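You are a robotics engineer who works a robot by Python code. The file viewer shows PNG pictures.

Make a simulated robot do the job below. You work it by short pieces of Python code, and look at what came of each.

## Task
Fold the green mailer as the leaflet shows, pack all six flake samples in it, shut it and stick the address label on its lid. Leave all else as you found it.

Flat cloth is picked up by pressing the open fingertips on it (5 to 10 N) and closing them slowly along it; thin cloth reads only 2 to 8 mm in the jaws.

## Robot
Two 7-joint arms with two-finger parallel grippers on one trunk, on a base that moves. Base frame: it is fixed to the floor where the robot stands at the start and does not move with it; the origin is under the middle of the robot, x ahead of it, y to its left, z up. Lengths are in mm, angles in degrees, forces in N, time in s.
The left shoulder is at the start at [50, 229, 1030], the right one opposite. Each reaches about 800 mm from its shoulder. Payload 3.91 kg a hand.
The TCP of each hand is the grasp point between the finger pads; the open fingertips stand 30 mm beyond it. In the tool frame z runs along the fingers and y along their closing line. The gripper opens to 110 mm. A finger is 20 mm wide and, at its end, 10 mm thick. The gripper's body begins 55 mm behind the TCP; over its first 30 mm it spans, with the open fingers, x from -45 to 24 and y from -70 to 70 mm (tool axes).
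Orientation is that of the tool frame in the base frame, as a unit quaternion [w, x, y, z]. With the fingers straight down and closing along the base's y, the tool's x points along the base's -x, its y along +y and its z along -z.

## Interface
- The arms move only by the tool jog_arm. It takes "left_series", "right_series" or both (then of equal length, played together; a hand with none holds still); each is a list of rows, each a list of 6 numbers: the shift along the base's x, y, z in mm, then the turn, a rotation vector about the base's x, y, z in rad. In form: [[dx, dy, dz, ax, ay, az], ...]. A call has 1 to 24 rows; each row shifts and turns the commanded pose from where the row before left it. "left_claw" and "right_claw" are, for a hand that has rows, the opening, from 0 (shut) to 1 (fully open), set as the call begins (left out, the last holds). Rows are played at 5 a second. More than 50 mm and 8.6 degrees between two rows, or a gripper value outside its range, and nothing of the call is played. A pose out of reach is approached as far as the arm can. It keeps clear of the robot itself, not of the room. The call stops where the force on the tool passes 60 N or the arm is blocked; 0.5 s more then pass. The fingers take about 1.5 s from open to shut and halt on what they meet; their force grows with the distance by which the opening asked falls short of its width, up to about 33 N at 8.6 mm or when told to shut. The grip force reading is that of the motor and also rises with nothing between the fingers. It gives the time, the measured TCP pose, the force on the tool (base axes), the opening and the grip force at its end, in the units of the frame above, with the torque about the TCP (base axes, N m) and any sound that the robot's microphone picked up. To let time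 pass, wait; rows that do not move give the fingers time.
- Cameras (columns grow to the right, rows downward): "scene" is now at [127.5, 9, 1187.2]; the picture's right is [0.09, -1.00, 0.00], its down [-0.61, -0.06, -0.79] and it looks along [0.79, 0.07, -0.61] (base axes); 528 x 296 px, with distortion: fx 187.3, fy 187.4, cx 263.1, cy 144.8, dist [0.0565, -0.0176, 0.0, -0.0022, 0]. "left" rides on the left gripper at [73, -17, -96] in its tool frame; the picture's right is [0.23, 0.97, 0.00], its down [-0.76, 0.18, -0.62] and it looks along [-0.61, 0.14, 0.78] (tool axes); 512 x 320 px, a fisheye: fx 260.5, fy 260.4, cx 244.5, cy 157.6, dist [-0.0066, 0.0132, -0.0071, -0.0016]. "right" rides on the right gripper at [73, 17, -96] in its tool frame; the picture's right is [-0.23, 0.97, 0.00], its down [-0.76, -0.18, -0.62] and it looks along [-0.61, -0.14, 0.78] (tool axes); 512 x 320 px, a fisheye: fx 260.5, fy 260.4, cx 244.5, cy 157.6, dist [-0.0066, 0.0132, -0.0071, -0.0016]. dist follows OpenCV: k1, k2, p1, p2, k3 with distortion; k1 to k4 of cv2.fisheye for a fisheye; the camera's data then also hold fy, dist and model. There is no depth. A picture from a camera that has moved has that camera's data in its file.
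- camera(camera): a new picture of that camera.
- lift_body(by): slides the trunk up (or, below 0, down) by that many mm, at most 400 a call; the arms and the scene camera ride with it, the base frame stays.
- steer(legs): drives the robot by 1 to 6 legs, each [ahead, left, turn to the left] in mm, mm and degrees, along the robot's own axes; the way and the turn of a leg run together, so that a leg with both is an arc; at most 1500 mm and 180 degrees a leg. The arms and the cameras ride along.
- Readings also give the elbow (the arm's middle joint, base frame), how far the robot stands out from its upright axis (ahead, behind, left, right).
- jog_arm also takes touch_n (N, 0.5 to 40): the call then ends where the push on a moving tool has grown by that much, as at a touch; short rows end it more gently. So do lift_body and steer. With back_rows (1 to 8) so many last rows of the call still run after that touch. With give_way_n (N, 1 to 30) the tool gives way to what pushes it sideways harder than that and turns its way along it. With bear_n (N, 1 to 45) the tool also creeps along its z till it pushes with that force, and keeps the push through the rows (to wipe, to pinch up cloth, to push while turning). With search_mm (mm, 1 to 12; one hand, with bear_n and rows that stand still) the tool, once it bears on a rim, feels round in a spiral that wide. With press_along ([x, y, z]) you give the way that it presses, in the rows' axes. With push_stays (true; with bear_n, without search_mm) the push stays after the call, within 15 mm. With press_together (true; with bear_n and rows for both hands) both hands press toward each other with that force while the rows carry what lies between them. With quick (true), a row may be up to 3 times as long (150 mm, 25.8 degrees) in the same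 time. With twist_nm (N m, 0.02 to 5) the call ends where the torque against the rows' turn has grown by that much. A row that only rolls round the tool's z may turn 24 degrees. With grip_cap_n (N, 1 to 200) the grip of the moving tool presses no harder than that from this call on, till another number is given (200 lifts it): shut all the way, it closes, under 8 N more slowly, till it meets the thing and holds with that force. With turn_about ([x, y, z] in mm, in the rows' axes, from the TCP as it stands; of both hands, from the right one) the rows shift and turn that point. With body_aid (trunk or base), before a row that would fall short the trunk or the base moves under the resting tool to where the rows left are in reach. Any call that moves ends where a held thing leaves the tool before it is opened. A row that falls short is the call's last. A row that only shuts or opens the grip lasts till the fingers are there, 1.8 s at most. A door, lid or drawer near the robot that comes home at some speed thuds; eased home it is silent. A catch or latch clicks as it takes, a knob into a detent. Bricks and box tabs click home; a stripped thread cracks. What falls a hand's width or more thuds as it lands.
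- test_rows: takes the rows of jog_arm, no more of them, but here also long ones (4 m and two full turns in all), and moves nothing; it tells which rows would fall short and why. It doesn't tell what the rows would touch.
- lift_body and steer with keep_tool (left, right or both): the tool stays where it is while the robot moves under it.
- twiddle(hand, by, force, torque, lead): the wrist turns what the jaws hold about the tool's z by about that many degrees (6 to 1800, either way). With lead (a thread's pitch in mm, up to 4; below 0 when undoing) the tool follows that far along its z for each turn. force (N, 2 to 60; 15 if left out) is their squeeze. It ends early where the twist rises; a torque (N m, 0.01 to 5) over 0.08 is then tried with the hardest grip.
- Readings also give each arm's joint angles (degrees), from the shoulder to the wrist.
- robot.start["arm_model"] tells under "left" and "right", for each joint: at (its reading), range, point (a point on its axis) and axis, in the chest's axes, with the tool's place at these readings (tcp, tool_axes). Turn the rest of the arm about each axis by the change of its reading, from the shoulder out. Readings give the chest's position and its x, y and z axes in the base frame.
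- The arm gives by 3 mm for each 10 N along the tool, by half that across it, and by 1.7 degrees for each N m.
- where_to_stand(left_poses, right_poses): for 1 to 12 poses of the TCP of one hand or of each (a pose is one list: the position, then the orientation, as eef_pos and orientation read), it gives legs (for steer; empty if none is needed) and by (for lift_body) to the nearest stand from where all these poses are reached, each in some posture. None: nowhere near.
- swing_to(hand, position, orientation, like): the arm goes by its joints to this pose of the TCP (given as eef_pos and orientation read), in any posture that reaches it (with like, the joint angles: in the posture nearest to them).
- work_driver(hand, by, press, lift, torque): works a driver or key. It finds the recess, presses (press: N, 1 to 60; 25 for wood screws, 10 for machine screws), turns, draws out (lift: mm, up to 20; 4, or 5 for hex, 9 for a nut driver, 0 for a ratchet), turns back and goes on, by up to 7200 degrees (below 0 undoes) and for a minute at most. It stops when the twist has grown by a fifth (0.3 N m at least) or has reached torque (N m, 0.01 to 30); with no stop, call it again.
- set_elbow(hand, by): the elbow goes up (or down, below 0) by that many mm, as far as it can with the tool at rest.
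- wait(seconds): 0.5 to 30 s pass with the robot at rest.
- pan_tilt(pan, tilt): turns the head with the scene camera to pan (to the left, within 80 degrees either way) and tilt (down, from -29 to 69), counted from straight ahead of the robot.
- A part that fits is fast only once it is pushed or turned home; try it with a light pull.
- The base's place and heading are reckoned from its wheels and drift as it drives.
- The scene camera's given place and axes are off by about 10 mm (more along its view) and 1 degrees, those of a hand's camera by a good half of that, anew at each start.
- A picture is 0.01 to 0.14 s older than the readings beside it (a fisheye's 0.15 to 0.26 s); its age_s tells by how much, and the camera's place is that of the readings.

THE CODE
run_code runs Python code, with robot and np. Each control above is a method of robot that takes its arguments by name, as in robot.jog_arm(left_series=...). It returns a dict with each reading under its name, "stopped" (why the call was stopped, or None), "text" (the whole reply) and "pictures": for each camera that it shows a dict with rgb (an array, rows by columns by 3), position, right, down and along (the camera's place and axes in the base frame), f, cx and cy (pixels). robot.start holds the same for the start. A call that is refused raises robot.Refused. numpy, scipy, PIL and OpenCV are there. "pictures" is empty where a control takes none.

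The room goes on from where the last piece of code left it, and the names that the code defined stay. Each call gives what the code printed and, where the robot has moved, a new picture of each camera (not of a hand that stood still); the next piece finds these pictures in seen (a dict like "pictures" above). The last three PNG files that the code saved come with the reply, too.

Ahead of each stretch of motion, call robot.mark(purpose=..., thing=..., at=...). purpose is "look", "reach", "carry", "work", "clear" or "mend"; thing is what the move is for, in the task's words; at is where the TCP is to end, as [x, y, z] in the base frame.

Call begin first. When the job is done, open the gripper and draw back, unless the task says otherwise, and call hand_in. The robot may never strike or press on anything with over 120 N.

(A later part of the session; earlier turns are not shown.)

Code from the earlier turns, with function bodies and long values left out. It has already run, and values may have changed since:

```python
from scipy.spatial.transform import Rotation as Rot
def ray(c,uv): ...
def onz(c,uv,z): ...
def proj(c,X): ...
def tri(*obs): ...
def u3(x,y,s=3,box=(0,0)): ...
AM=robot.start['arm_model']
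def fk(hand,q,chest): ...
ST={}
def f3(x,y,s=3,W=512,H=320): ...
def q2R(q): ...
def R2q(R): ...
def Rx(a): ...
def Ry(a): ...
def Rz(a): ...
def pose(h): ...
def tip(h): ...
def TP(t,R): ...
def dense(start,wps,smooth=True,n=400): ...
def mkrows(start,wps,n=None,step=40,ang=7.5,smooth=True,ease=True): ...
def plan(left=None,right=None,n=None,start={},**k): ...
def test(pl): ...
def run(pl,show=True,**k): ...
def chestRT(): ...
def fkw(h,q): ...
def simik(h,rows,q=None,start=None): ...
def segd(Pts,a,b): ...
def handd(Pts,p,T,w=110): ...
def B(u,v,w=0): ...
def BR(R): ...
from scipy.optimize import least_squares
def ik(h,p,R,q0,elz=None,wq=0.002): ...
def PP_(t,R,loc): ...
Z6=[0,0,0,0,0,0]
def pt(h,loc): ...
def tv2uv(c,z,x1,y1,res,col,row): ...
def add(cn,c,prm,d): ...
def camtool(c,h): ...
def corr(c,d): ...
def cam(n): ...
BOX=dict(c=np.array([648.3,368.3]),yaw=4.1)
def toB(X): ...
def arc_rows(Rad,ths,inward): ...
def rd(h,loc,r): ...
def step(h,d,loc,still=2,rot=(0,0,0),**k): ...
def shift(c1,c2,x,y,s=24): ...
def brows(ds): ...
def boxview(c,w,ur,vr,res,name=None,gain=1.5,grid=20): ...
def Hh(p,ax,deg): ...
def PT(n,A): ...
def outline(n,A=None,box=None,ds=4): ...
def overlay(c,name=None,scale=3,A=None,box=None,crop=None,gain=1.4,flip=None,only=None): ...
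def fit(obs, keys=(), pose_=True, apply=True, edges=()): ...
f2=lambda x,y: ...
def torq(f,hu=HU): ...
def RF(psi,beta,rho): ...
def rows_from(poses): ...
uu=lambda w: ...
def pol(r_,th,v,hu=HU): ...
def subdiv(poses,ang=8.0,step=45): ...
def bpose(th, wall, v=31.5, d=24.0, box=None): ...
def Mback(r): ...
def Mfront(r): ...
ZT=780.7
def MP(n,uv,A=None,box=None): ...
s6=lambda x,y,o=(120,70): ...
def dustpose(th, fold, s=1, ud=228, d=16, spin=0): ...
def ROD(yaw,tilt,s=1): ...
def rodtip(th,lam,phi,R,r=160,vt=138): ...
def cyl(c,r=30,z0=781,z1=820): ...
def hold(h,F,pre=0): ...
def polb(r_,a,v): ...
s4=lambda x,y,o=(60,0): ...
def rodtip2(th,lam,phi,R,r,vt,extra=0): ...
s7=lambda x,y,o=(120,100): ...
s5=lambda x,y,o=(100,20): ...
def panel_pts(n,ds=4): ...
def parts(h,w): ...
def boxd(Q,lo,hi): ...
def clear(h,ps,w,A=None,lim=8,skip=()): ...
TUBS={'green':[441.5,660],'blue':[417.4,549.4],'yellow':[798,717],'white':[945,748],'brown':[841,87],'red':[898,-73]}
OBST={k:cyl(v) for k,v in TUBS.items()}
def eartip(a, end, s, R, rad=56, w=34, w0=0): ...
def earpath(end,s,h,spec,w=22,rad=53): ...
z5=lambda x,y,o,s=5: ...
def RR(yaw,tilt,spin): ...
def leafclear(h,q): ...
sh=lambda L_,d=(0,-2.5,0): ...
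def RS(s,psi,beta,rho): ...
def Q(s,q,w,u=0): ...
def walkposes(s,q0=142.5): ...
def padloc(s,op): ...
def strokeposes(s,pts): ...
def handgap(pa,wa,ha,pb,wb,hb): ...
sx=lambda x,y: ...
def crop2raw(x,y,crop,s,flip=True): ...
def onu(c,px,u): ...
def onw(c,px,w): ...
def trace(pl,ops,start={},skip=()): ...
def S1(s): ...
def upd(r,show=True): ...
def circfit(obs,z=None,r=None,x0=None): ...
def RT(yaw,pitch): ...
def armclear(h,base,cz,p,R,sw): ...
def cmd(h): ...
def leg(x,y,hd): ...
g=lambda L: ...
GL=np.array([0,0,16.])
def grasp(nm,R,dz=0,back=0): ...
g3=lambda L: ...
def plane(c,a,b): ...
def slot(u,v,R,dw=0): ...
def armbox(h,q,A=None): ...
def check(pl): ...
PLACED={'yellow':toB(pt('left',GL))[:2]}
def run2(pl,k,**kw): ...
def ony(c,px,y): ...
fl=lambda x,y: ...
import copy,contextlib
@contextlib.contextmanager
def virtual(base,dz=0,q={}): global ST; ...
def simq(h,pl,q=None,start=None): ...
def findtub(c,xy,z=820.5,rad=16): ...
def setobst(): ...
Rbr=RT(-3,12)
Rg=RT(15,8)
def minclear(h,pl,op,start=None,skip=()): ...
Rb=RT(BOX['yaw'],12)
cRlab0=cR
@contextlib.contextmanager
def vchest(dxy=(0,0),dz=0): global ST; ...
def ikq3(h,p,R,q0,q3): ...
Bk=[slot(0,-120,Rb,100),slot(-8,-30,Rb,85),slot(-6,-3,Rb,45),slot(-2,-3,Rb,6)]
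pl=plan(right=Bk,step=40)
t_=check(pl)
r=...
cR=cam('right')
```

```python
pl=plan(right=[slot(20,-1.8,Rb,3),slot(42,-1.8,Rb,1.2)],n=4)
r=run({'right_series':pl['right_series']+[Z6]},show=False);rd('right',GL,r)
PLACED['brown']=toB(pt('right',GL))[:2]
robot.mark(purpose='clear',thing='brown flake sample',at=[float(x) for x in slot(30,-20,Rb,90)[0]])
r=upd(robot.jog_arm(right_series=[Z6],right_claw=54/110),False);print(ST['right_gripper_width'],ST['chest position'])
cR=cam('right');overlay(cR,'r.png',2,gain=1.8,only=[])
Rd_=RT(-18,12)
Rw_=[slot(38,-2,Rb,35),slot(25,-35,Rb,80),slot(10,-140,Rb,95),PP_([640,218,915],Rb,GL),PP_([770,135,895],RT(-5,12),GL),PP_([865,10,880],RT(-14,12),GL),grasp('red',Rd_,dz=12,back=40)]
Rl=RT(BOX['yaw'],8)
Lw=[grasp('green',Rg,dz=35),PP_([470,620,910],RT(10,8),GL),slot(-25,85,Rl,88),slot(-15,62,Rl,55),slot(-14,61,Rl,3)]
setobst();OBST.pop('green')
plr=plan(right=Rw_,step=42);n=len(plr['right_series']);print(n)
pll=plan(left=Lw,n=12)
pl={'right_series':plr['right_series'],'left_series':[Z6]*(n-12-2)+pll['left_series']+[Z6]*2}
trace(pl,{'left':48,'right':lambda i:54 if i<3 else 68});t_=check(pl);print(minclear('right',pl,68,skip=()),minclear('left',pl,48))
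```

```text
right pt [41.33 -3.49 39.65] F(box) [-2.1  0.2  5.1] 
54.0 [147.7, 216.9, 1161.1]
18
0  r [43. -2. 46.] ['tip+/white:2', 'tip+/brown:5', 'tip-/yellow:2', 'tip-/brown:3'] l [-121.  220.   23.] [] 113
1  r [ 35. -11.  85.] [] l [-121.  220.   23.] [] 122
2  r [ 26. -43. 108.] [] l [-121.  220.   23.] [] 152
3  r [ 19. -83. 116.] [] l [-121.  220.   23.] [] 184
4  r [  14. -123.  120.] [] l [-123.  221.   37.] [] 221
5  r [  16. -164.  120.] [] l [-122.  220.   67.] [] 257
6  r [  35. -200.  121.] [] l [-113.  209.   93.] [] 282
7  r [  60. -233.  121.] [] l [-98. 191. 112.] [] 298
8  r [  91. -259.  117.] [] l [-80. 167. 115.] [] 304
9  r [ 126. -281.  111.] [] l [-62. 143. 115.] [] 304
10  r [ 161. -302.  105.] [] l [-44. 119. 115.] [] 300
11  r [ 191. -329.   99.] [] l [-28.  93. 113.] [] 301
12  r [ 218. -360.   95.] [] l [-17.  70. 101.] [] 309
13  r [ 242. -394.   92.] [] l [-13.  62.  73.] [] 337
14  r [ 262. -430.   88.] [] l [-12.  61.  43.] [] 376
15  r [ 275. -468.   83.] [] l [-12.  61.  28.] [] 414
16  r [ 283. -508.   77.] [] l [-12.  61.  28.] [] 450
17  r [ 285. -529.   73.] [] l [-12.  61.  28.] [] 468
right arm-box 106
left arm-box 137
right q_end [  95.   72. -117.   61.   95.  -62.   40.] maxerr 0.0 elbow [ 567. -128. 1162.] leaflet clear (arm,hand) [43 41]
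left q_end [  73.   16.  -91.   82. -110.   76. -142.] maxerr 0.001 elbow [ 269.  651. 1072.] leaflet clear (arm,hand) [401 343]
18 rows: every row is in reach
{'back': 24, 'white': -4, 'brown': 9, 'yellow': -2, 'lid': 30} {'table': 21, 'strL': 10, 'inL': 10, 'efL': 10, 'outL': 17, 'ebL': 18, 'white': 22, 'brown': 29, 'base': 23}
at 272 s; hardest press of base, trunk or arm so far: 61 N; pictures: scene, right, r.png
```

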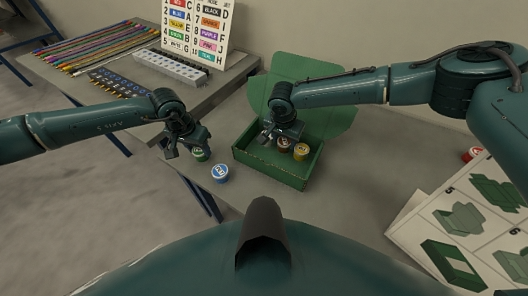

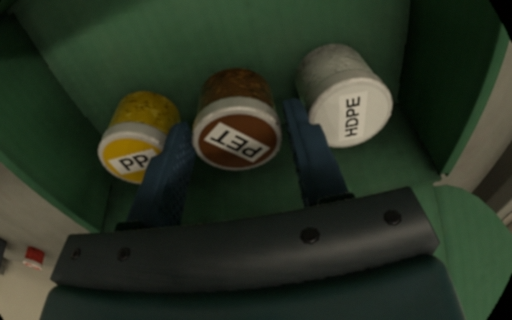

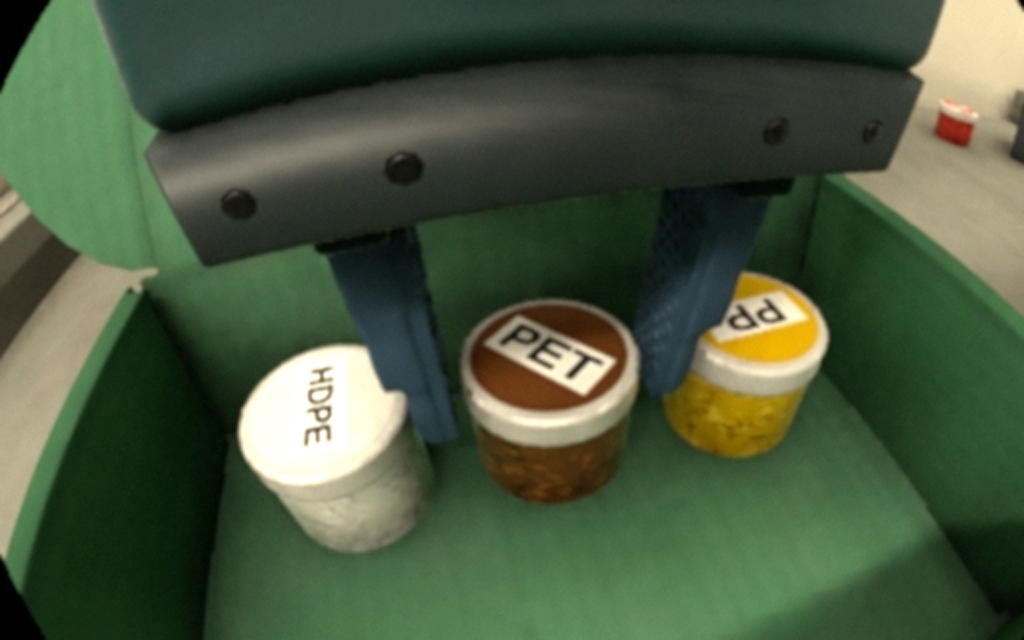

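```python
Lw=[grasp('green',Rg,dz=35),PP_([470,620,910],RT(10,8),GL),slot(-28,85,Rl,88),slot(-19,62,Rl,55),slot(-17,61,Rl,4)]
pll=plan(left=Lw,n=13)
pl={'right_series':plr['right_series'],'left_series':[Z6]*(n-13-1)+pll['left_series']+[Z6]}
robot.mark(purpose='carry',thing='green flake sample into the mailer (right hand reaches for the red one)',at=[float(x) for x in Lw[-1][0]])
r=run2(pl,3,right_claw=68/110);rd('left',GL,r)
print(leafclear('right',ST['right_joint angles']))
cL=cam('left');overlay(cL,'l.png',2,gain=1.8)
cR=cam('right');overlay(cR,'r.png',3,only=[]);cRlab1=cR
print(findtub(cR,TUBS['red'],rad=10))
```

```text
t 276.8 stopped None
  left [550.0, 503.6, 839.7] [0.07, -0.027, 0.997, 0.002] F [-0.7, -0.4, -0.7] w 47.6 g 13.3 q [72.6, 16.6, -91.0, 82.6, -111.0, 75.7, -141.9] el [268.8, 650.7, 1075.9]
  right [877.7, -62.4, 878.7] [0.101, 0.155, 0.983, -0.016] F [-0.4, 0.0, -0.5] w 67.7 g 0.0 q [90.3, 72.5, -112.0, 60.8, 93.0, -62.1, 40.9] el [566.3, -131.1, 1159.3]
  base [147.4, 217.5, 33.3] chest [147.7, 215.9, 1165.8]
  >> left joints allow a turn about the tool's z of: [30.0, -340.0]
  >> right joints allow a turn about the tool's z of: [130.0, -210.0]
  >> hardest press of base, trunk or arm so far: 61 N
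  >> stops so far: 2
left pt [-17.28  60.39  43.16] F(box) [-0.7 -0.4 -0.7] 
(46, 118)
(array([890.5, -72. ]), 65)
at 277 s; hardest press of base, trunk or arm so far: 61 N; pictures: scene, right, left, l.png, r.png
```

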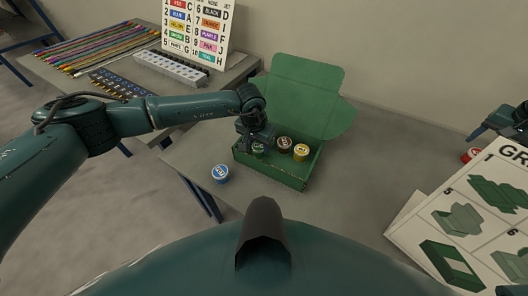

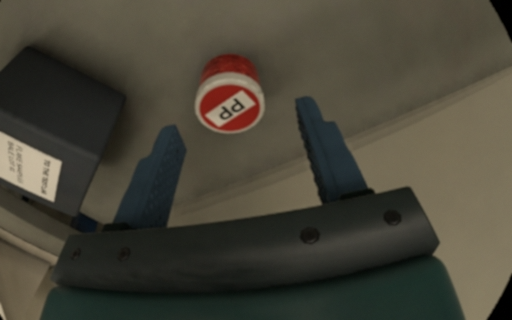

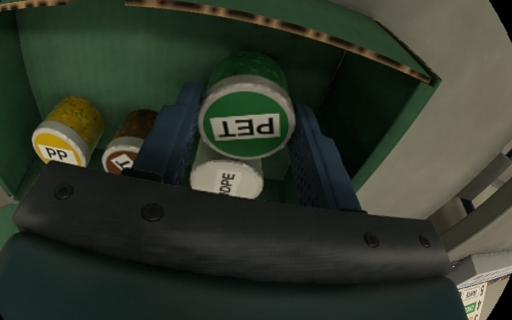

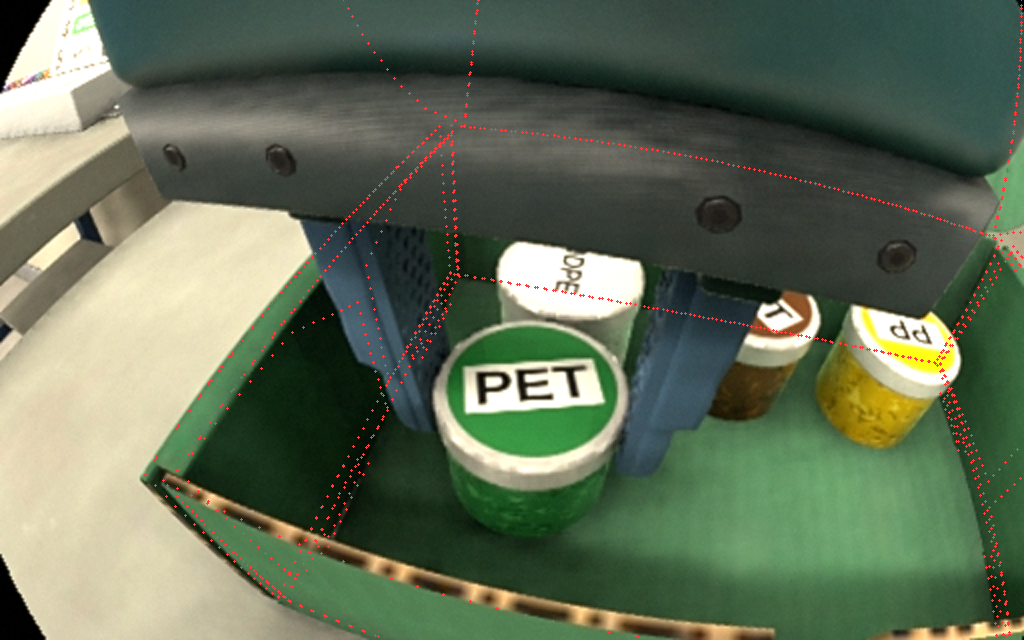

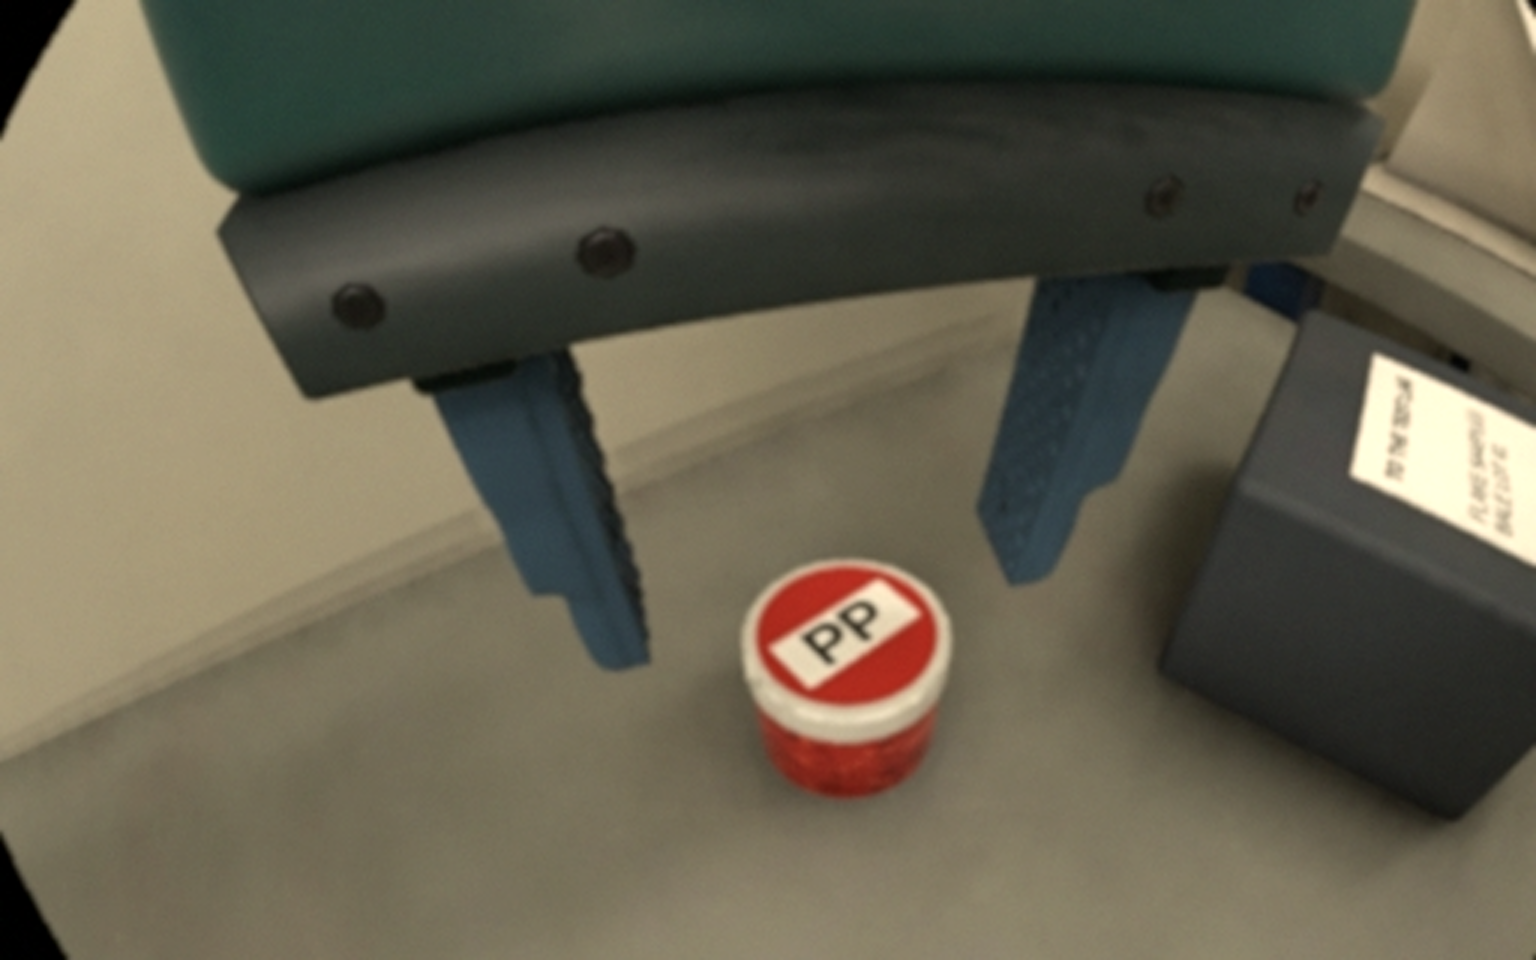

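```python
bl=onz(cRlab1,f3(1160,665),ZT);fl_=onz(cRlab1,f3(1458,820),ZT);print(bl,fl_,np.linalg.norm(bl-fl_))
print(onz(cRlab0,f3(1338,352),ZT),onz(cRlab0,f3(1456,428),ZT))
print(tri((cRlab1,f3(1350,472)),(cRlab0,f3(1404,277))),tri((cRlab1,f3(1374,353)),(cRlab0,f3(1437,259))))
for z in (850,860,870,880): print(z,onz(cRlab1,g3([(1240,485),(1305,315),(1350,472),(1374,353),(1535,565),(1535,430)]),z).round(0).tolist())
overlay(cRlab0,'r0.png',12,crop=(432,60,512,160),only=[],gain=1.7)
overlay(cRlab1,'r.png',7,crop=(370,80,512,290),only=[],gain=1.3)
```

```text
[ 854.68321816 -157.97598975  780.7       ] [ 753.04489787 -191.28248213  780.7       ] 106.95639572083343
[ 856.3967139  -162.34947011  780.7       ] [ 755.95076833 -195.84460581  780.7       ]
(array([ 836.6, -186.2,  851.8]), [0.6, 0.6]) (array([ 859.4, -253.8,  855.5]), [0.4, 0.4])
850 [[853.0, -157.0, 850.0], [892.0, -265.0, 850.0], [837.0, -190.0, 850.0], [863.0, -266.0, 850.0], [782.0, -208.0, 850.0], [801.0, -285.0, 850.0]]
860 [[848.0, -144.0, 860.0], [883.0, -241.0, 860.0], [833.0, -173.0, 860.0], [856.0, -242.0, 860.0], [783.0, -190.0, 860.0], [800.0, -259.0, 860.0]]
870 [[842.0, -130.0, 870.0], [874.0, -218.0, 870.0], [829.0, -157.0, 870.0], [850.0, -218.0, 870.0], [784.0, -171.0, 870.0], [800.0, -234.0, 870.0]]
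880 [[837.0, -117.0, 880.0], [865.0, -194.0, 880.0], [826.0, -140.0, 880.0], [844.0, -194.0, 880.0], [786.0, -153.0, 880.0], [800.0, -208.0, 880.0]]
at 277 s; hardest press of base, trunk or arm so far: 61 N; pictures: r0.png, r.png
```

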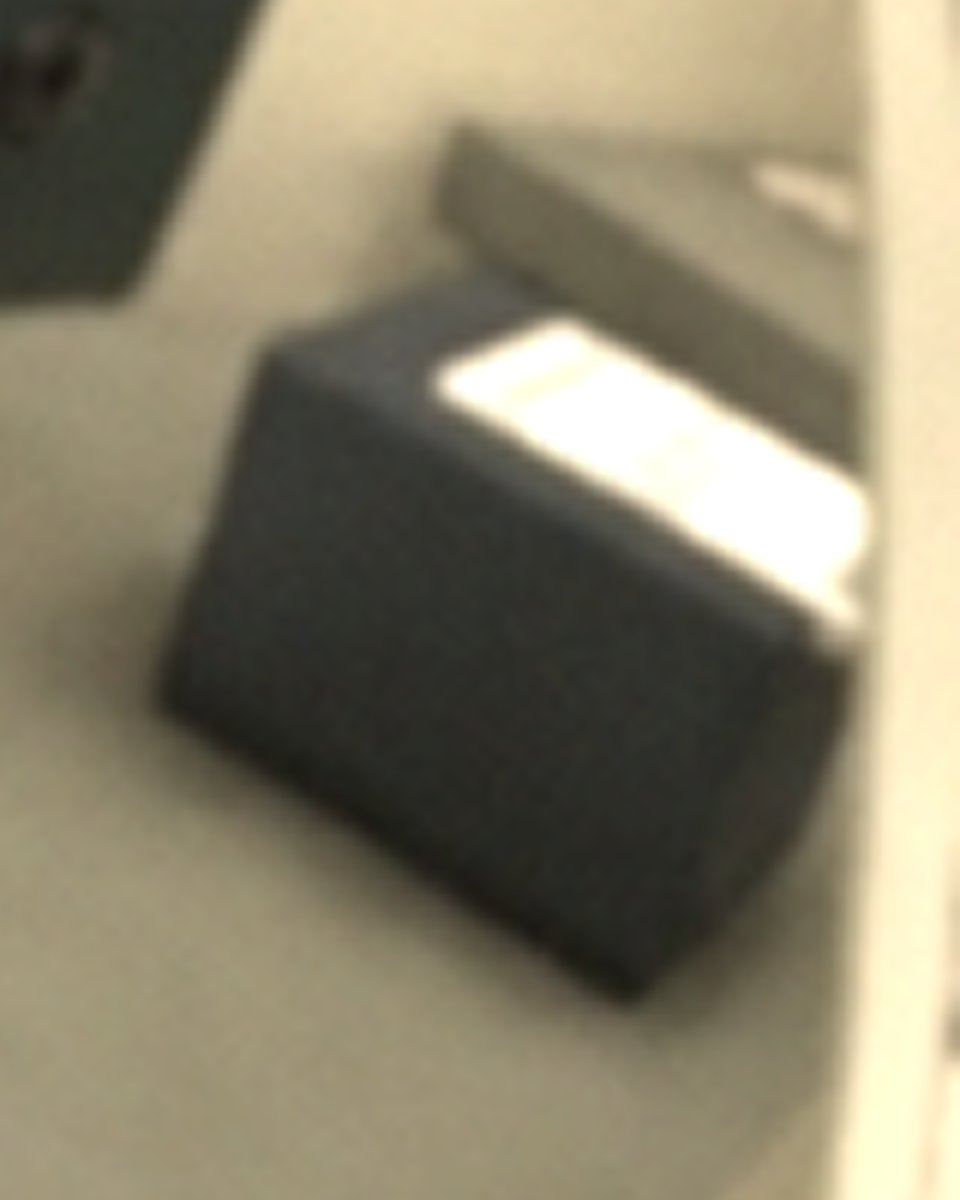

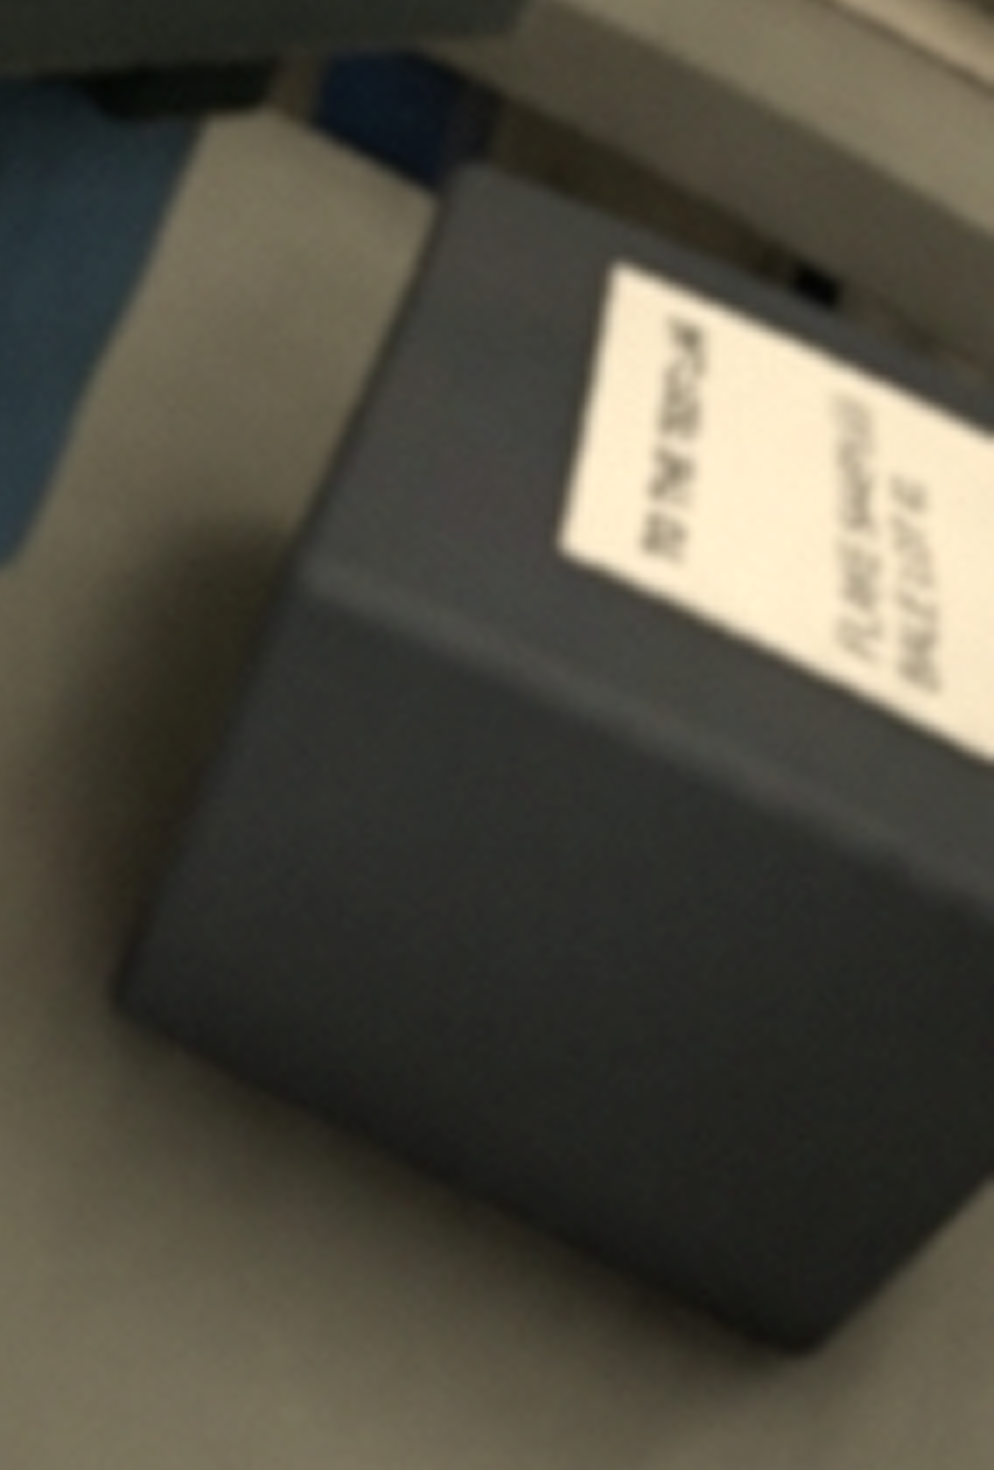

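```python
TUBS['red']=[890.5,-71.5];OBST.pop('red',None)
e1=np.array([np.cos(np.radians(18.1)),np.sin(np.radians(18.1)),0]);e2=np.array([e1[1],-e1[0],0])
OBST['block']=np.array([np.array([753,-191,z])+a*e1+b*e2 for a in np.linspace(0,107,19) for b in np.linspace(0,113,20) for z in (790,810,830,851) if z==851 or a in(0,107) or b in(0,113)])
Rd_=RT(-34,12)
plr=plan(right=[grasp('red',RT(-30,12),dz=3,back=18),grasp('red',Rd_)],n=5)
pll=plan(left=[slot(-15,61.5,Rl,0.8)],n=3)
pl={'right_series':plr['right_series'],'left_series':pll['left_series']+[Z6]*2}
print(minclear('right',pl,68));t_=check(pl)
robot.mark(purpose='reach',thing='red flake sample (left hand sets the green one down)',at=[float(x) for x in grasp('red',Rd_)[0]])
if 'every row' in t_['text']:
    r=run(pl);rd('left',GL,r);print(leafclear('right',ST['right_joint angles']))
    PLACED['green']=toB(pt('left',GL))[:2]
    cR=cam('right');overlay(cR,'r.png',3,only=[]);cRlab2=cR
    print(findtub(cR,TUBS['red'],rad=9),pt('right',GL).round(1))
```

```text
{'table': 20}
right arm-box 318
left arm-box 137
right q_end [  83.   66. -113.   51.   97.  -57.   54.] maxerr 0.001 elbow [ 585. -100. 1139.] leaflet clear (arm,hand) [ 24 118]
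left q_end [  72.   16.  -91.   82. -111.   75. -142.] maxerr 0.0 elbow [ 268.  650. 1073.] leaflet clear (arm,hand) [401 343]
5 rows: every row is in reach
t 278.3 stopped None
  left [551.3, 505.6, 836.0] [0.07, -0.027, 0.997, 0.002] F [-1.0, -0.1, -0.7] w 47.6 g 13.2 q [72.4, 16.4, -91.1, 81.7, -111.0, 75.3, -142.5] el [266.4, 652.3, 1070.2]
  right [891.5, -71.7, 835.3] [0.099, 0.291, 0.951, -0.032] F [0.2, 0.9, 0.7] w 67.7 g 0.0 q [84.0, 64.9, -115.7, 49.1, 99.0, -57.7, 53.0] el [587.8, -93.0, 1144.0]
  base [147.4, 217.5, 33.3] chest [147.9, 216.3, 1164.4]
  >> left joints allow a turn about the tool's z of: [30.0, -340.0]
  >> right joints allow a turn about the tool's z of: [120.0, -220.0]
  >> hardest press of base, trunk or arm so far: 61 N
  >> stops so far: 2
left pt [-15.87  62.32  39.46] F(box) [-1.  -0.  -0.7] 
(27, 152)
(array([890.5, -71.5]), 54) [894.2 -73.6 819.6]
at 278 s; hardest press of base, trunk or arm so far: 61 N; pictures: scene, right, left, r.png
```

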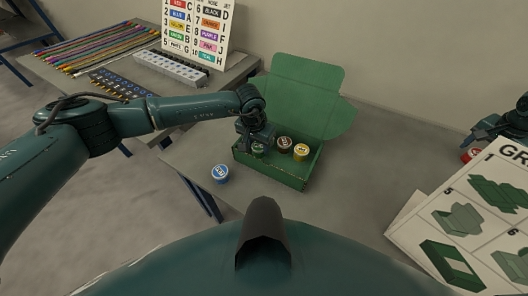

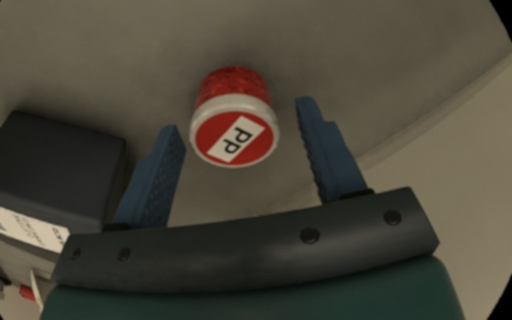

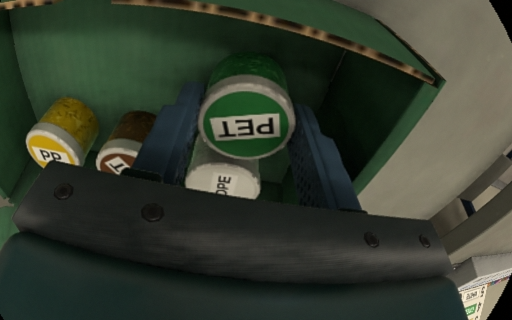

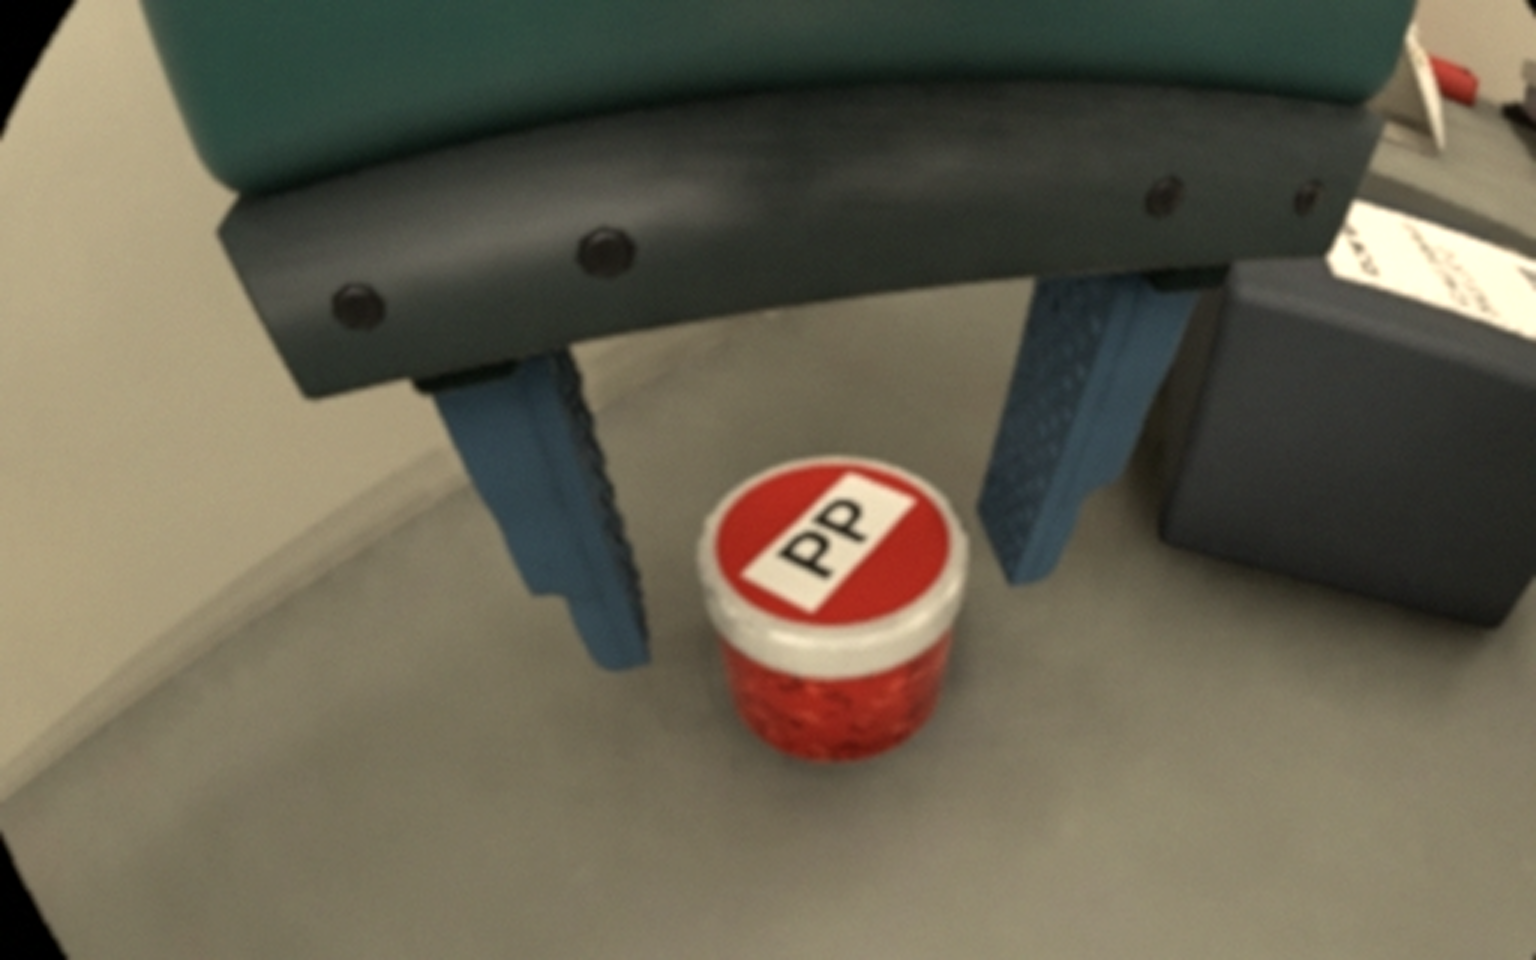

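```python
def vcam(h,ps,c0=None):
    c0=c0 or cam(h);p,R=pose(h);D=ps[1]*R.inv();c=dict(c0)
    c['position']=ps[0]+D.apply(np.array(c0['position'])-p)
    for k in ('right','down','along'): c[k]=D.apply(c0[k])
    return c
lab=np.array([[837,-189,851],[862,-264,851],[725,-226,851],[750,-301,851]],float)
for xy,z,yw in [((830,0),905,-40),((810,40),910,-40),((800,60),910,-45),((780,100),910,-40),((780,100),910,-50),((850,-20),900,-55)]:
    ps=PP_([*xy,z],RT(yw,12),GL);print(xy,yw,(np.array([511,319])-proj(vcam('right',ps,cR),lab)).round(0).tolist(),clear('right',ps,48,lim=40))
```

```text
(830, 0) -40 [[365.0, 116.0], [365.0, 90.0], [456.0, 134.0], [441.0, 105.0]] []
(810, 40) -40 [[360.0, 103.0], [361.0, 82.0], [442.0, 118.0], [430.0, 95.0]] []
(800, 60) -45 [[343.0, 93.0], [342.0, 74.0], [421.0, 104.0], [409.0, 83.0]] []
(780, 100) -40 [[355.0, 84.0], [356.0, 69.0], [427.0, 97.0], [418.0, 79.0]] ['body/leaf:39']
(780, 100) -50 [[323.0, 79.0], [321.0, 64.0], [394.0, 85.0], [382.0, 69.0]] []
(850, -20) -55 [[340.0, 114.0], [330.0, 86.0], [430.0, 118.0], [407.0, 91.0]] []
at 278 s; hardest press of base, trunk or arm so far: 61 N; pictures: none, as the robot has not moved
```

```python
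r=upd(robot.jog_arm(left_series=[Z6],right_series=[Z6],left_claw=56/110,right_claw=0.0),False)
print(ST['left_gripper_width'],ST['right_gripper_width'],ST['right_grasp_force'])
setobst();OBST.pop('red')
Rbl=RT(38,3)
Rw_=[PP_([886,-66,865],Rd_,GL),PP_([828,0,925],RT(-42,12),GL)]
Lw=[slot(-16,62,Rl,35),slot(-28,66,Rl,70),PP_([470,535,885],RT(24,5),GL),grasp('blue',Rbl,dz=5,back=42),grasp('blue',Rbl)]
pll=plan(left=Lw,step=36);n=len(pll['left_series']);plr=plan(right=Rw_,n=7)
pl={'left_series':pll['left_series'],'right_series':[Z6]*(n-7)+plr['right_series']}
print(n,minclear('right',pl,48),minclear('left',pl,62));t_=check(pl)
if 45<ST['right_gripper_width']<53 and 'every row' in t_['text']:
    robot.mark(purpose='carry',thing='red flake sample into the mailer (left hand reaches for the blue one)',at=[float(x) for x in slot(-15,-62,Rb,0)[0]])
    r=run2(pl,3,left_claw=70/110);print(leafclear('right',ST['right_joint angles']))
    cR=cam('right');overlay(cR,'r.png',3,only=[]);cRlab3=cR
    overlay(cR,'r1.png',8,crop=(350,70,512,220),only=[],gain=1.0)
    cL=cam('left');overlay(cL,'l.png',2,only=[]);print(findtub(cL,TUBS['blue'],rad=9),pt('left',GL).round(1))
```

```text
56.3 47.6 12.2
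10 {'table': 23} {'base': 29, 'efL': 3, 'ebL': 15, 'outL': 9, 'strL': 2, 'inL': 2, 'green': 6, 'white': 27, 'brown': 27, 'front': 19, 'blue': 6, 'table': 21}
left arm-box 144
right arm-box 271
left q_end [  68.   39.  -91.  109. -114.   82. -103.] maxerr 0.0 elbow [ 163.  714. 1070.] leaflet clear (arm,hand) [406 347]
right q_end [ 105.   76. -116.   83.   83.  -78.   84.] maxerr 0.001 elbow [ 556. -144. 1180.] leaflet clear (arm,hand) [27 73]
10 rows: every row is in reach
t 283.4 stopped None
  left [415.5, 550.7, 832.6] [0.023, -0.326, 0.945, 0.009] F [-0.4, 0.4, 1.1] w 69.6 g 0.1 q [68.2, 38.3, -91.1, 108.3, -113.9, 81.1, -102.9] el [165.8, 713.6, 1074.7]
  right [826.2, 2.9, 941.1] [0.098, 0.358, 0.928, -0.04] F [0.8, -0.6, -0.3] w 47.6 g 12.5 q [102.2, 75.6, -113.1, 82.9, 82.0, -77.9, 84.2] el [557.3, -144.0, 1179.5]
  base [147.4, 217.5, 33.3] chest [146.8, 216.2, 1167.5]
  >> left joints allow a turn about the tool's z of: [70.0, -300.0]
  >> right joints allow a turn about the tool's z of: [80.0, -250.0]
  >> hardest press of base, trunk or arm so far: 61 N
  >> stops so far: 2
(69, 73)
(array([418. , 552.3]), 62) [416.1 551.2 816.6]
at 283 s; hardest press of base, trunk or arm so far: 61 N; pictures: scene, right, left, r.png, r1.png, l.png
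```

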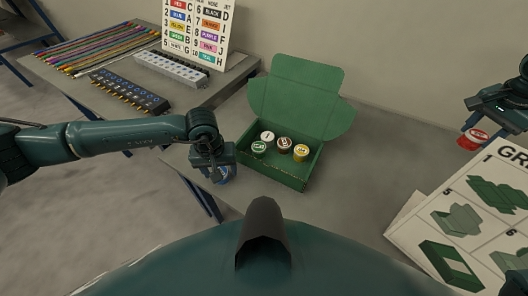

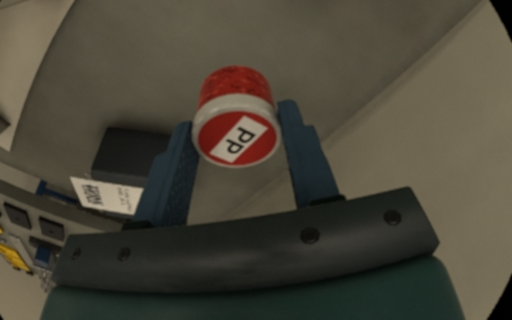

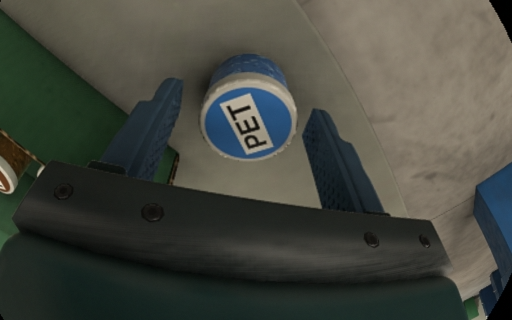

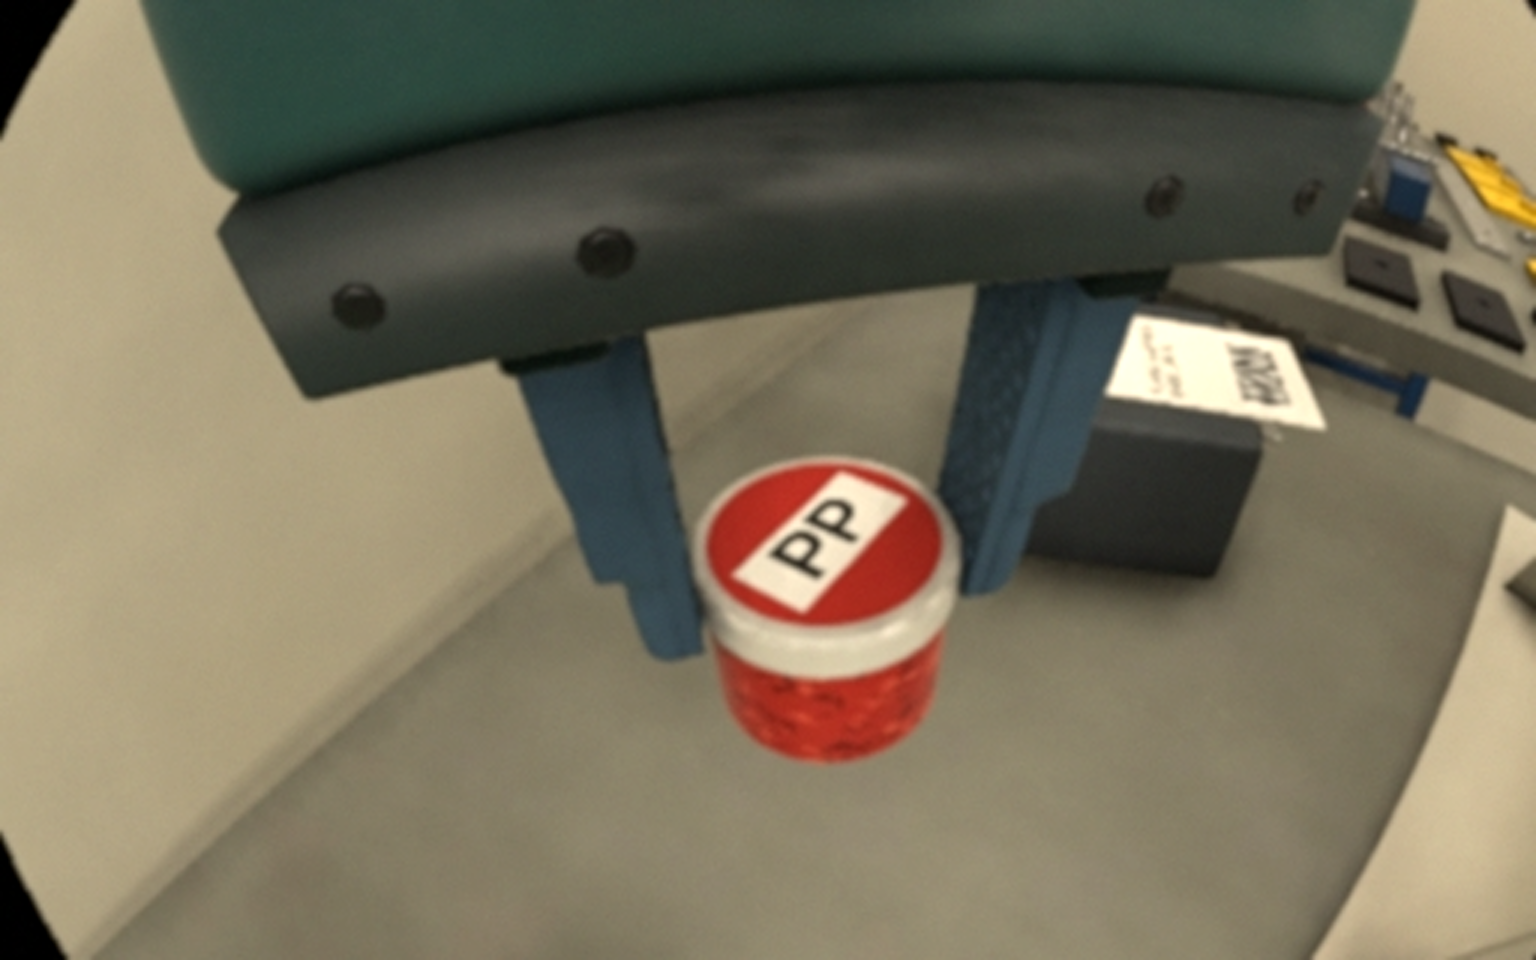

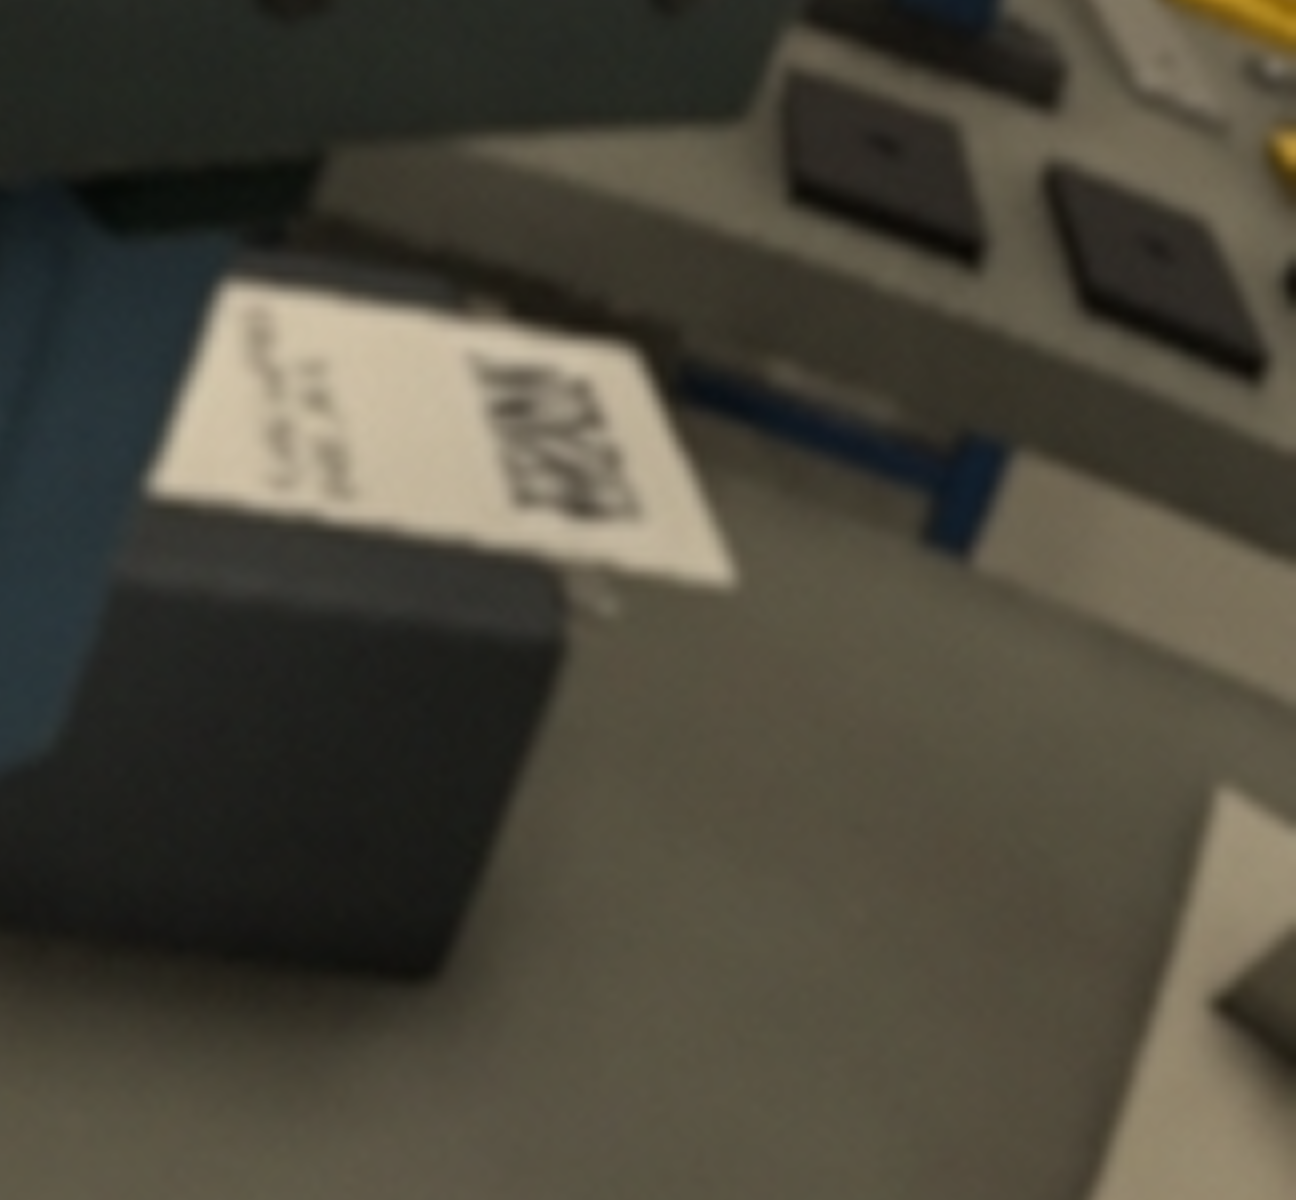

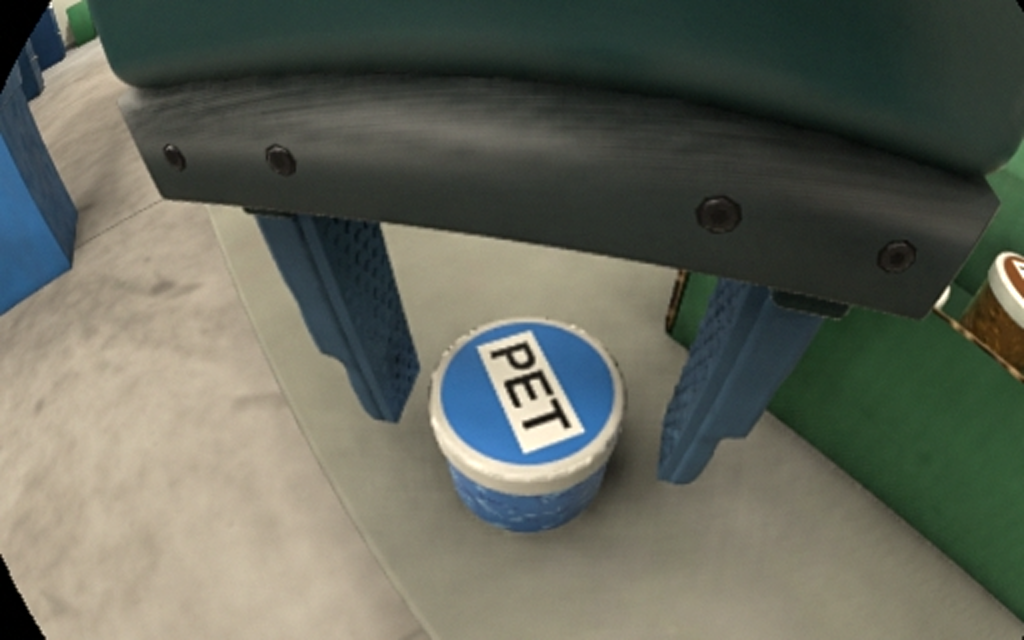

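```python
Rw_=[PP_([770,135,925],RT(-20,12),GL),PP_([640,218,922],RT(0,12),GL),slot(0,-150,Rb,100),slot(-16,-72,Rb,88),slot(-14,-62,Rb,52),slot(-12,-62,Rb,7)]
pl=plan(right=Rw_,step=42)
print(minclear('right',pl,48));t_=check(pl)
r=upd(robot.jog_arm(left_series=[Z6],left_claw=0.0),False);print(ST['left_gripper_width'])
if 'every row' in t_['text']:
    r=run(pl);rd('right',GL,r)
    cR=cam('right');overlay(cR,'r.png',2,gain=1.8)
    cS=cam('scene');overlay(cS,'s.png',7,crop=(200,60,370,210),only=[])
```

```text
{'outR': 17, 'strR': 11, 'inR': 11, 'efR': 14, 'ebR': 18, 'yellow': 21, 'brown': 23, 'base': 27}
right arm-box 141
right q_end [  87.   24. -113.  103.   70.  -72.  115.] maxerr 0.0 elbow [ 617.  120. 1146.] leaflet clear (arm,hand) [67 46]
15 rows: every row is in reach
47.9
t 288.5 stopped None
  left [415.6, 550.8, 832.7] [0.024, -0.326, 0.945, 0.009] F [-0.7, 0.8, -0.1] w 47.9 g 12.5 q [68.5, 38.5, -90.5, 108.9, -113.4, 81.9, -102.9] el [163.2, 715.4, 1070.9]
  right [561.5, 381.2, 842.4] [0.104, -0.029, 0.994, 0.009] F [-0.2, 0.2, -0.3] w 47.6 g 12.1 q [87.6, 24.9, -112.4, 104.0, 69.8, -72.1, 115.1] el [617.3, 117.3, 1141.8]
  base [147.4, 217.5, 33.3] chest [146.6, 216.9, 1163.0]
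  >> right joints allow a turn about the tool's z of: [60.0, -290.0]
  >> hardest press of base, trunk or arm so far: 61 N
  >> stops so far: 2
right pt [-11.58 -62.26  46.05] F(box) [-0.2  0.2 -0.3]
at 289 s; hardest press of base, trunk or arm so far: 61 N; pictures: scene, right, left, r.png, s.png
```

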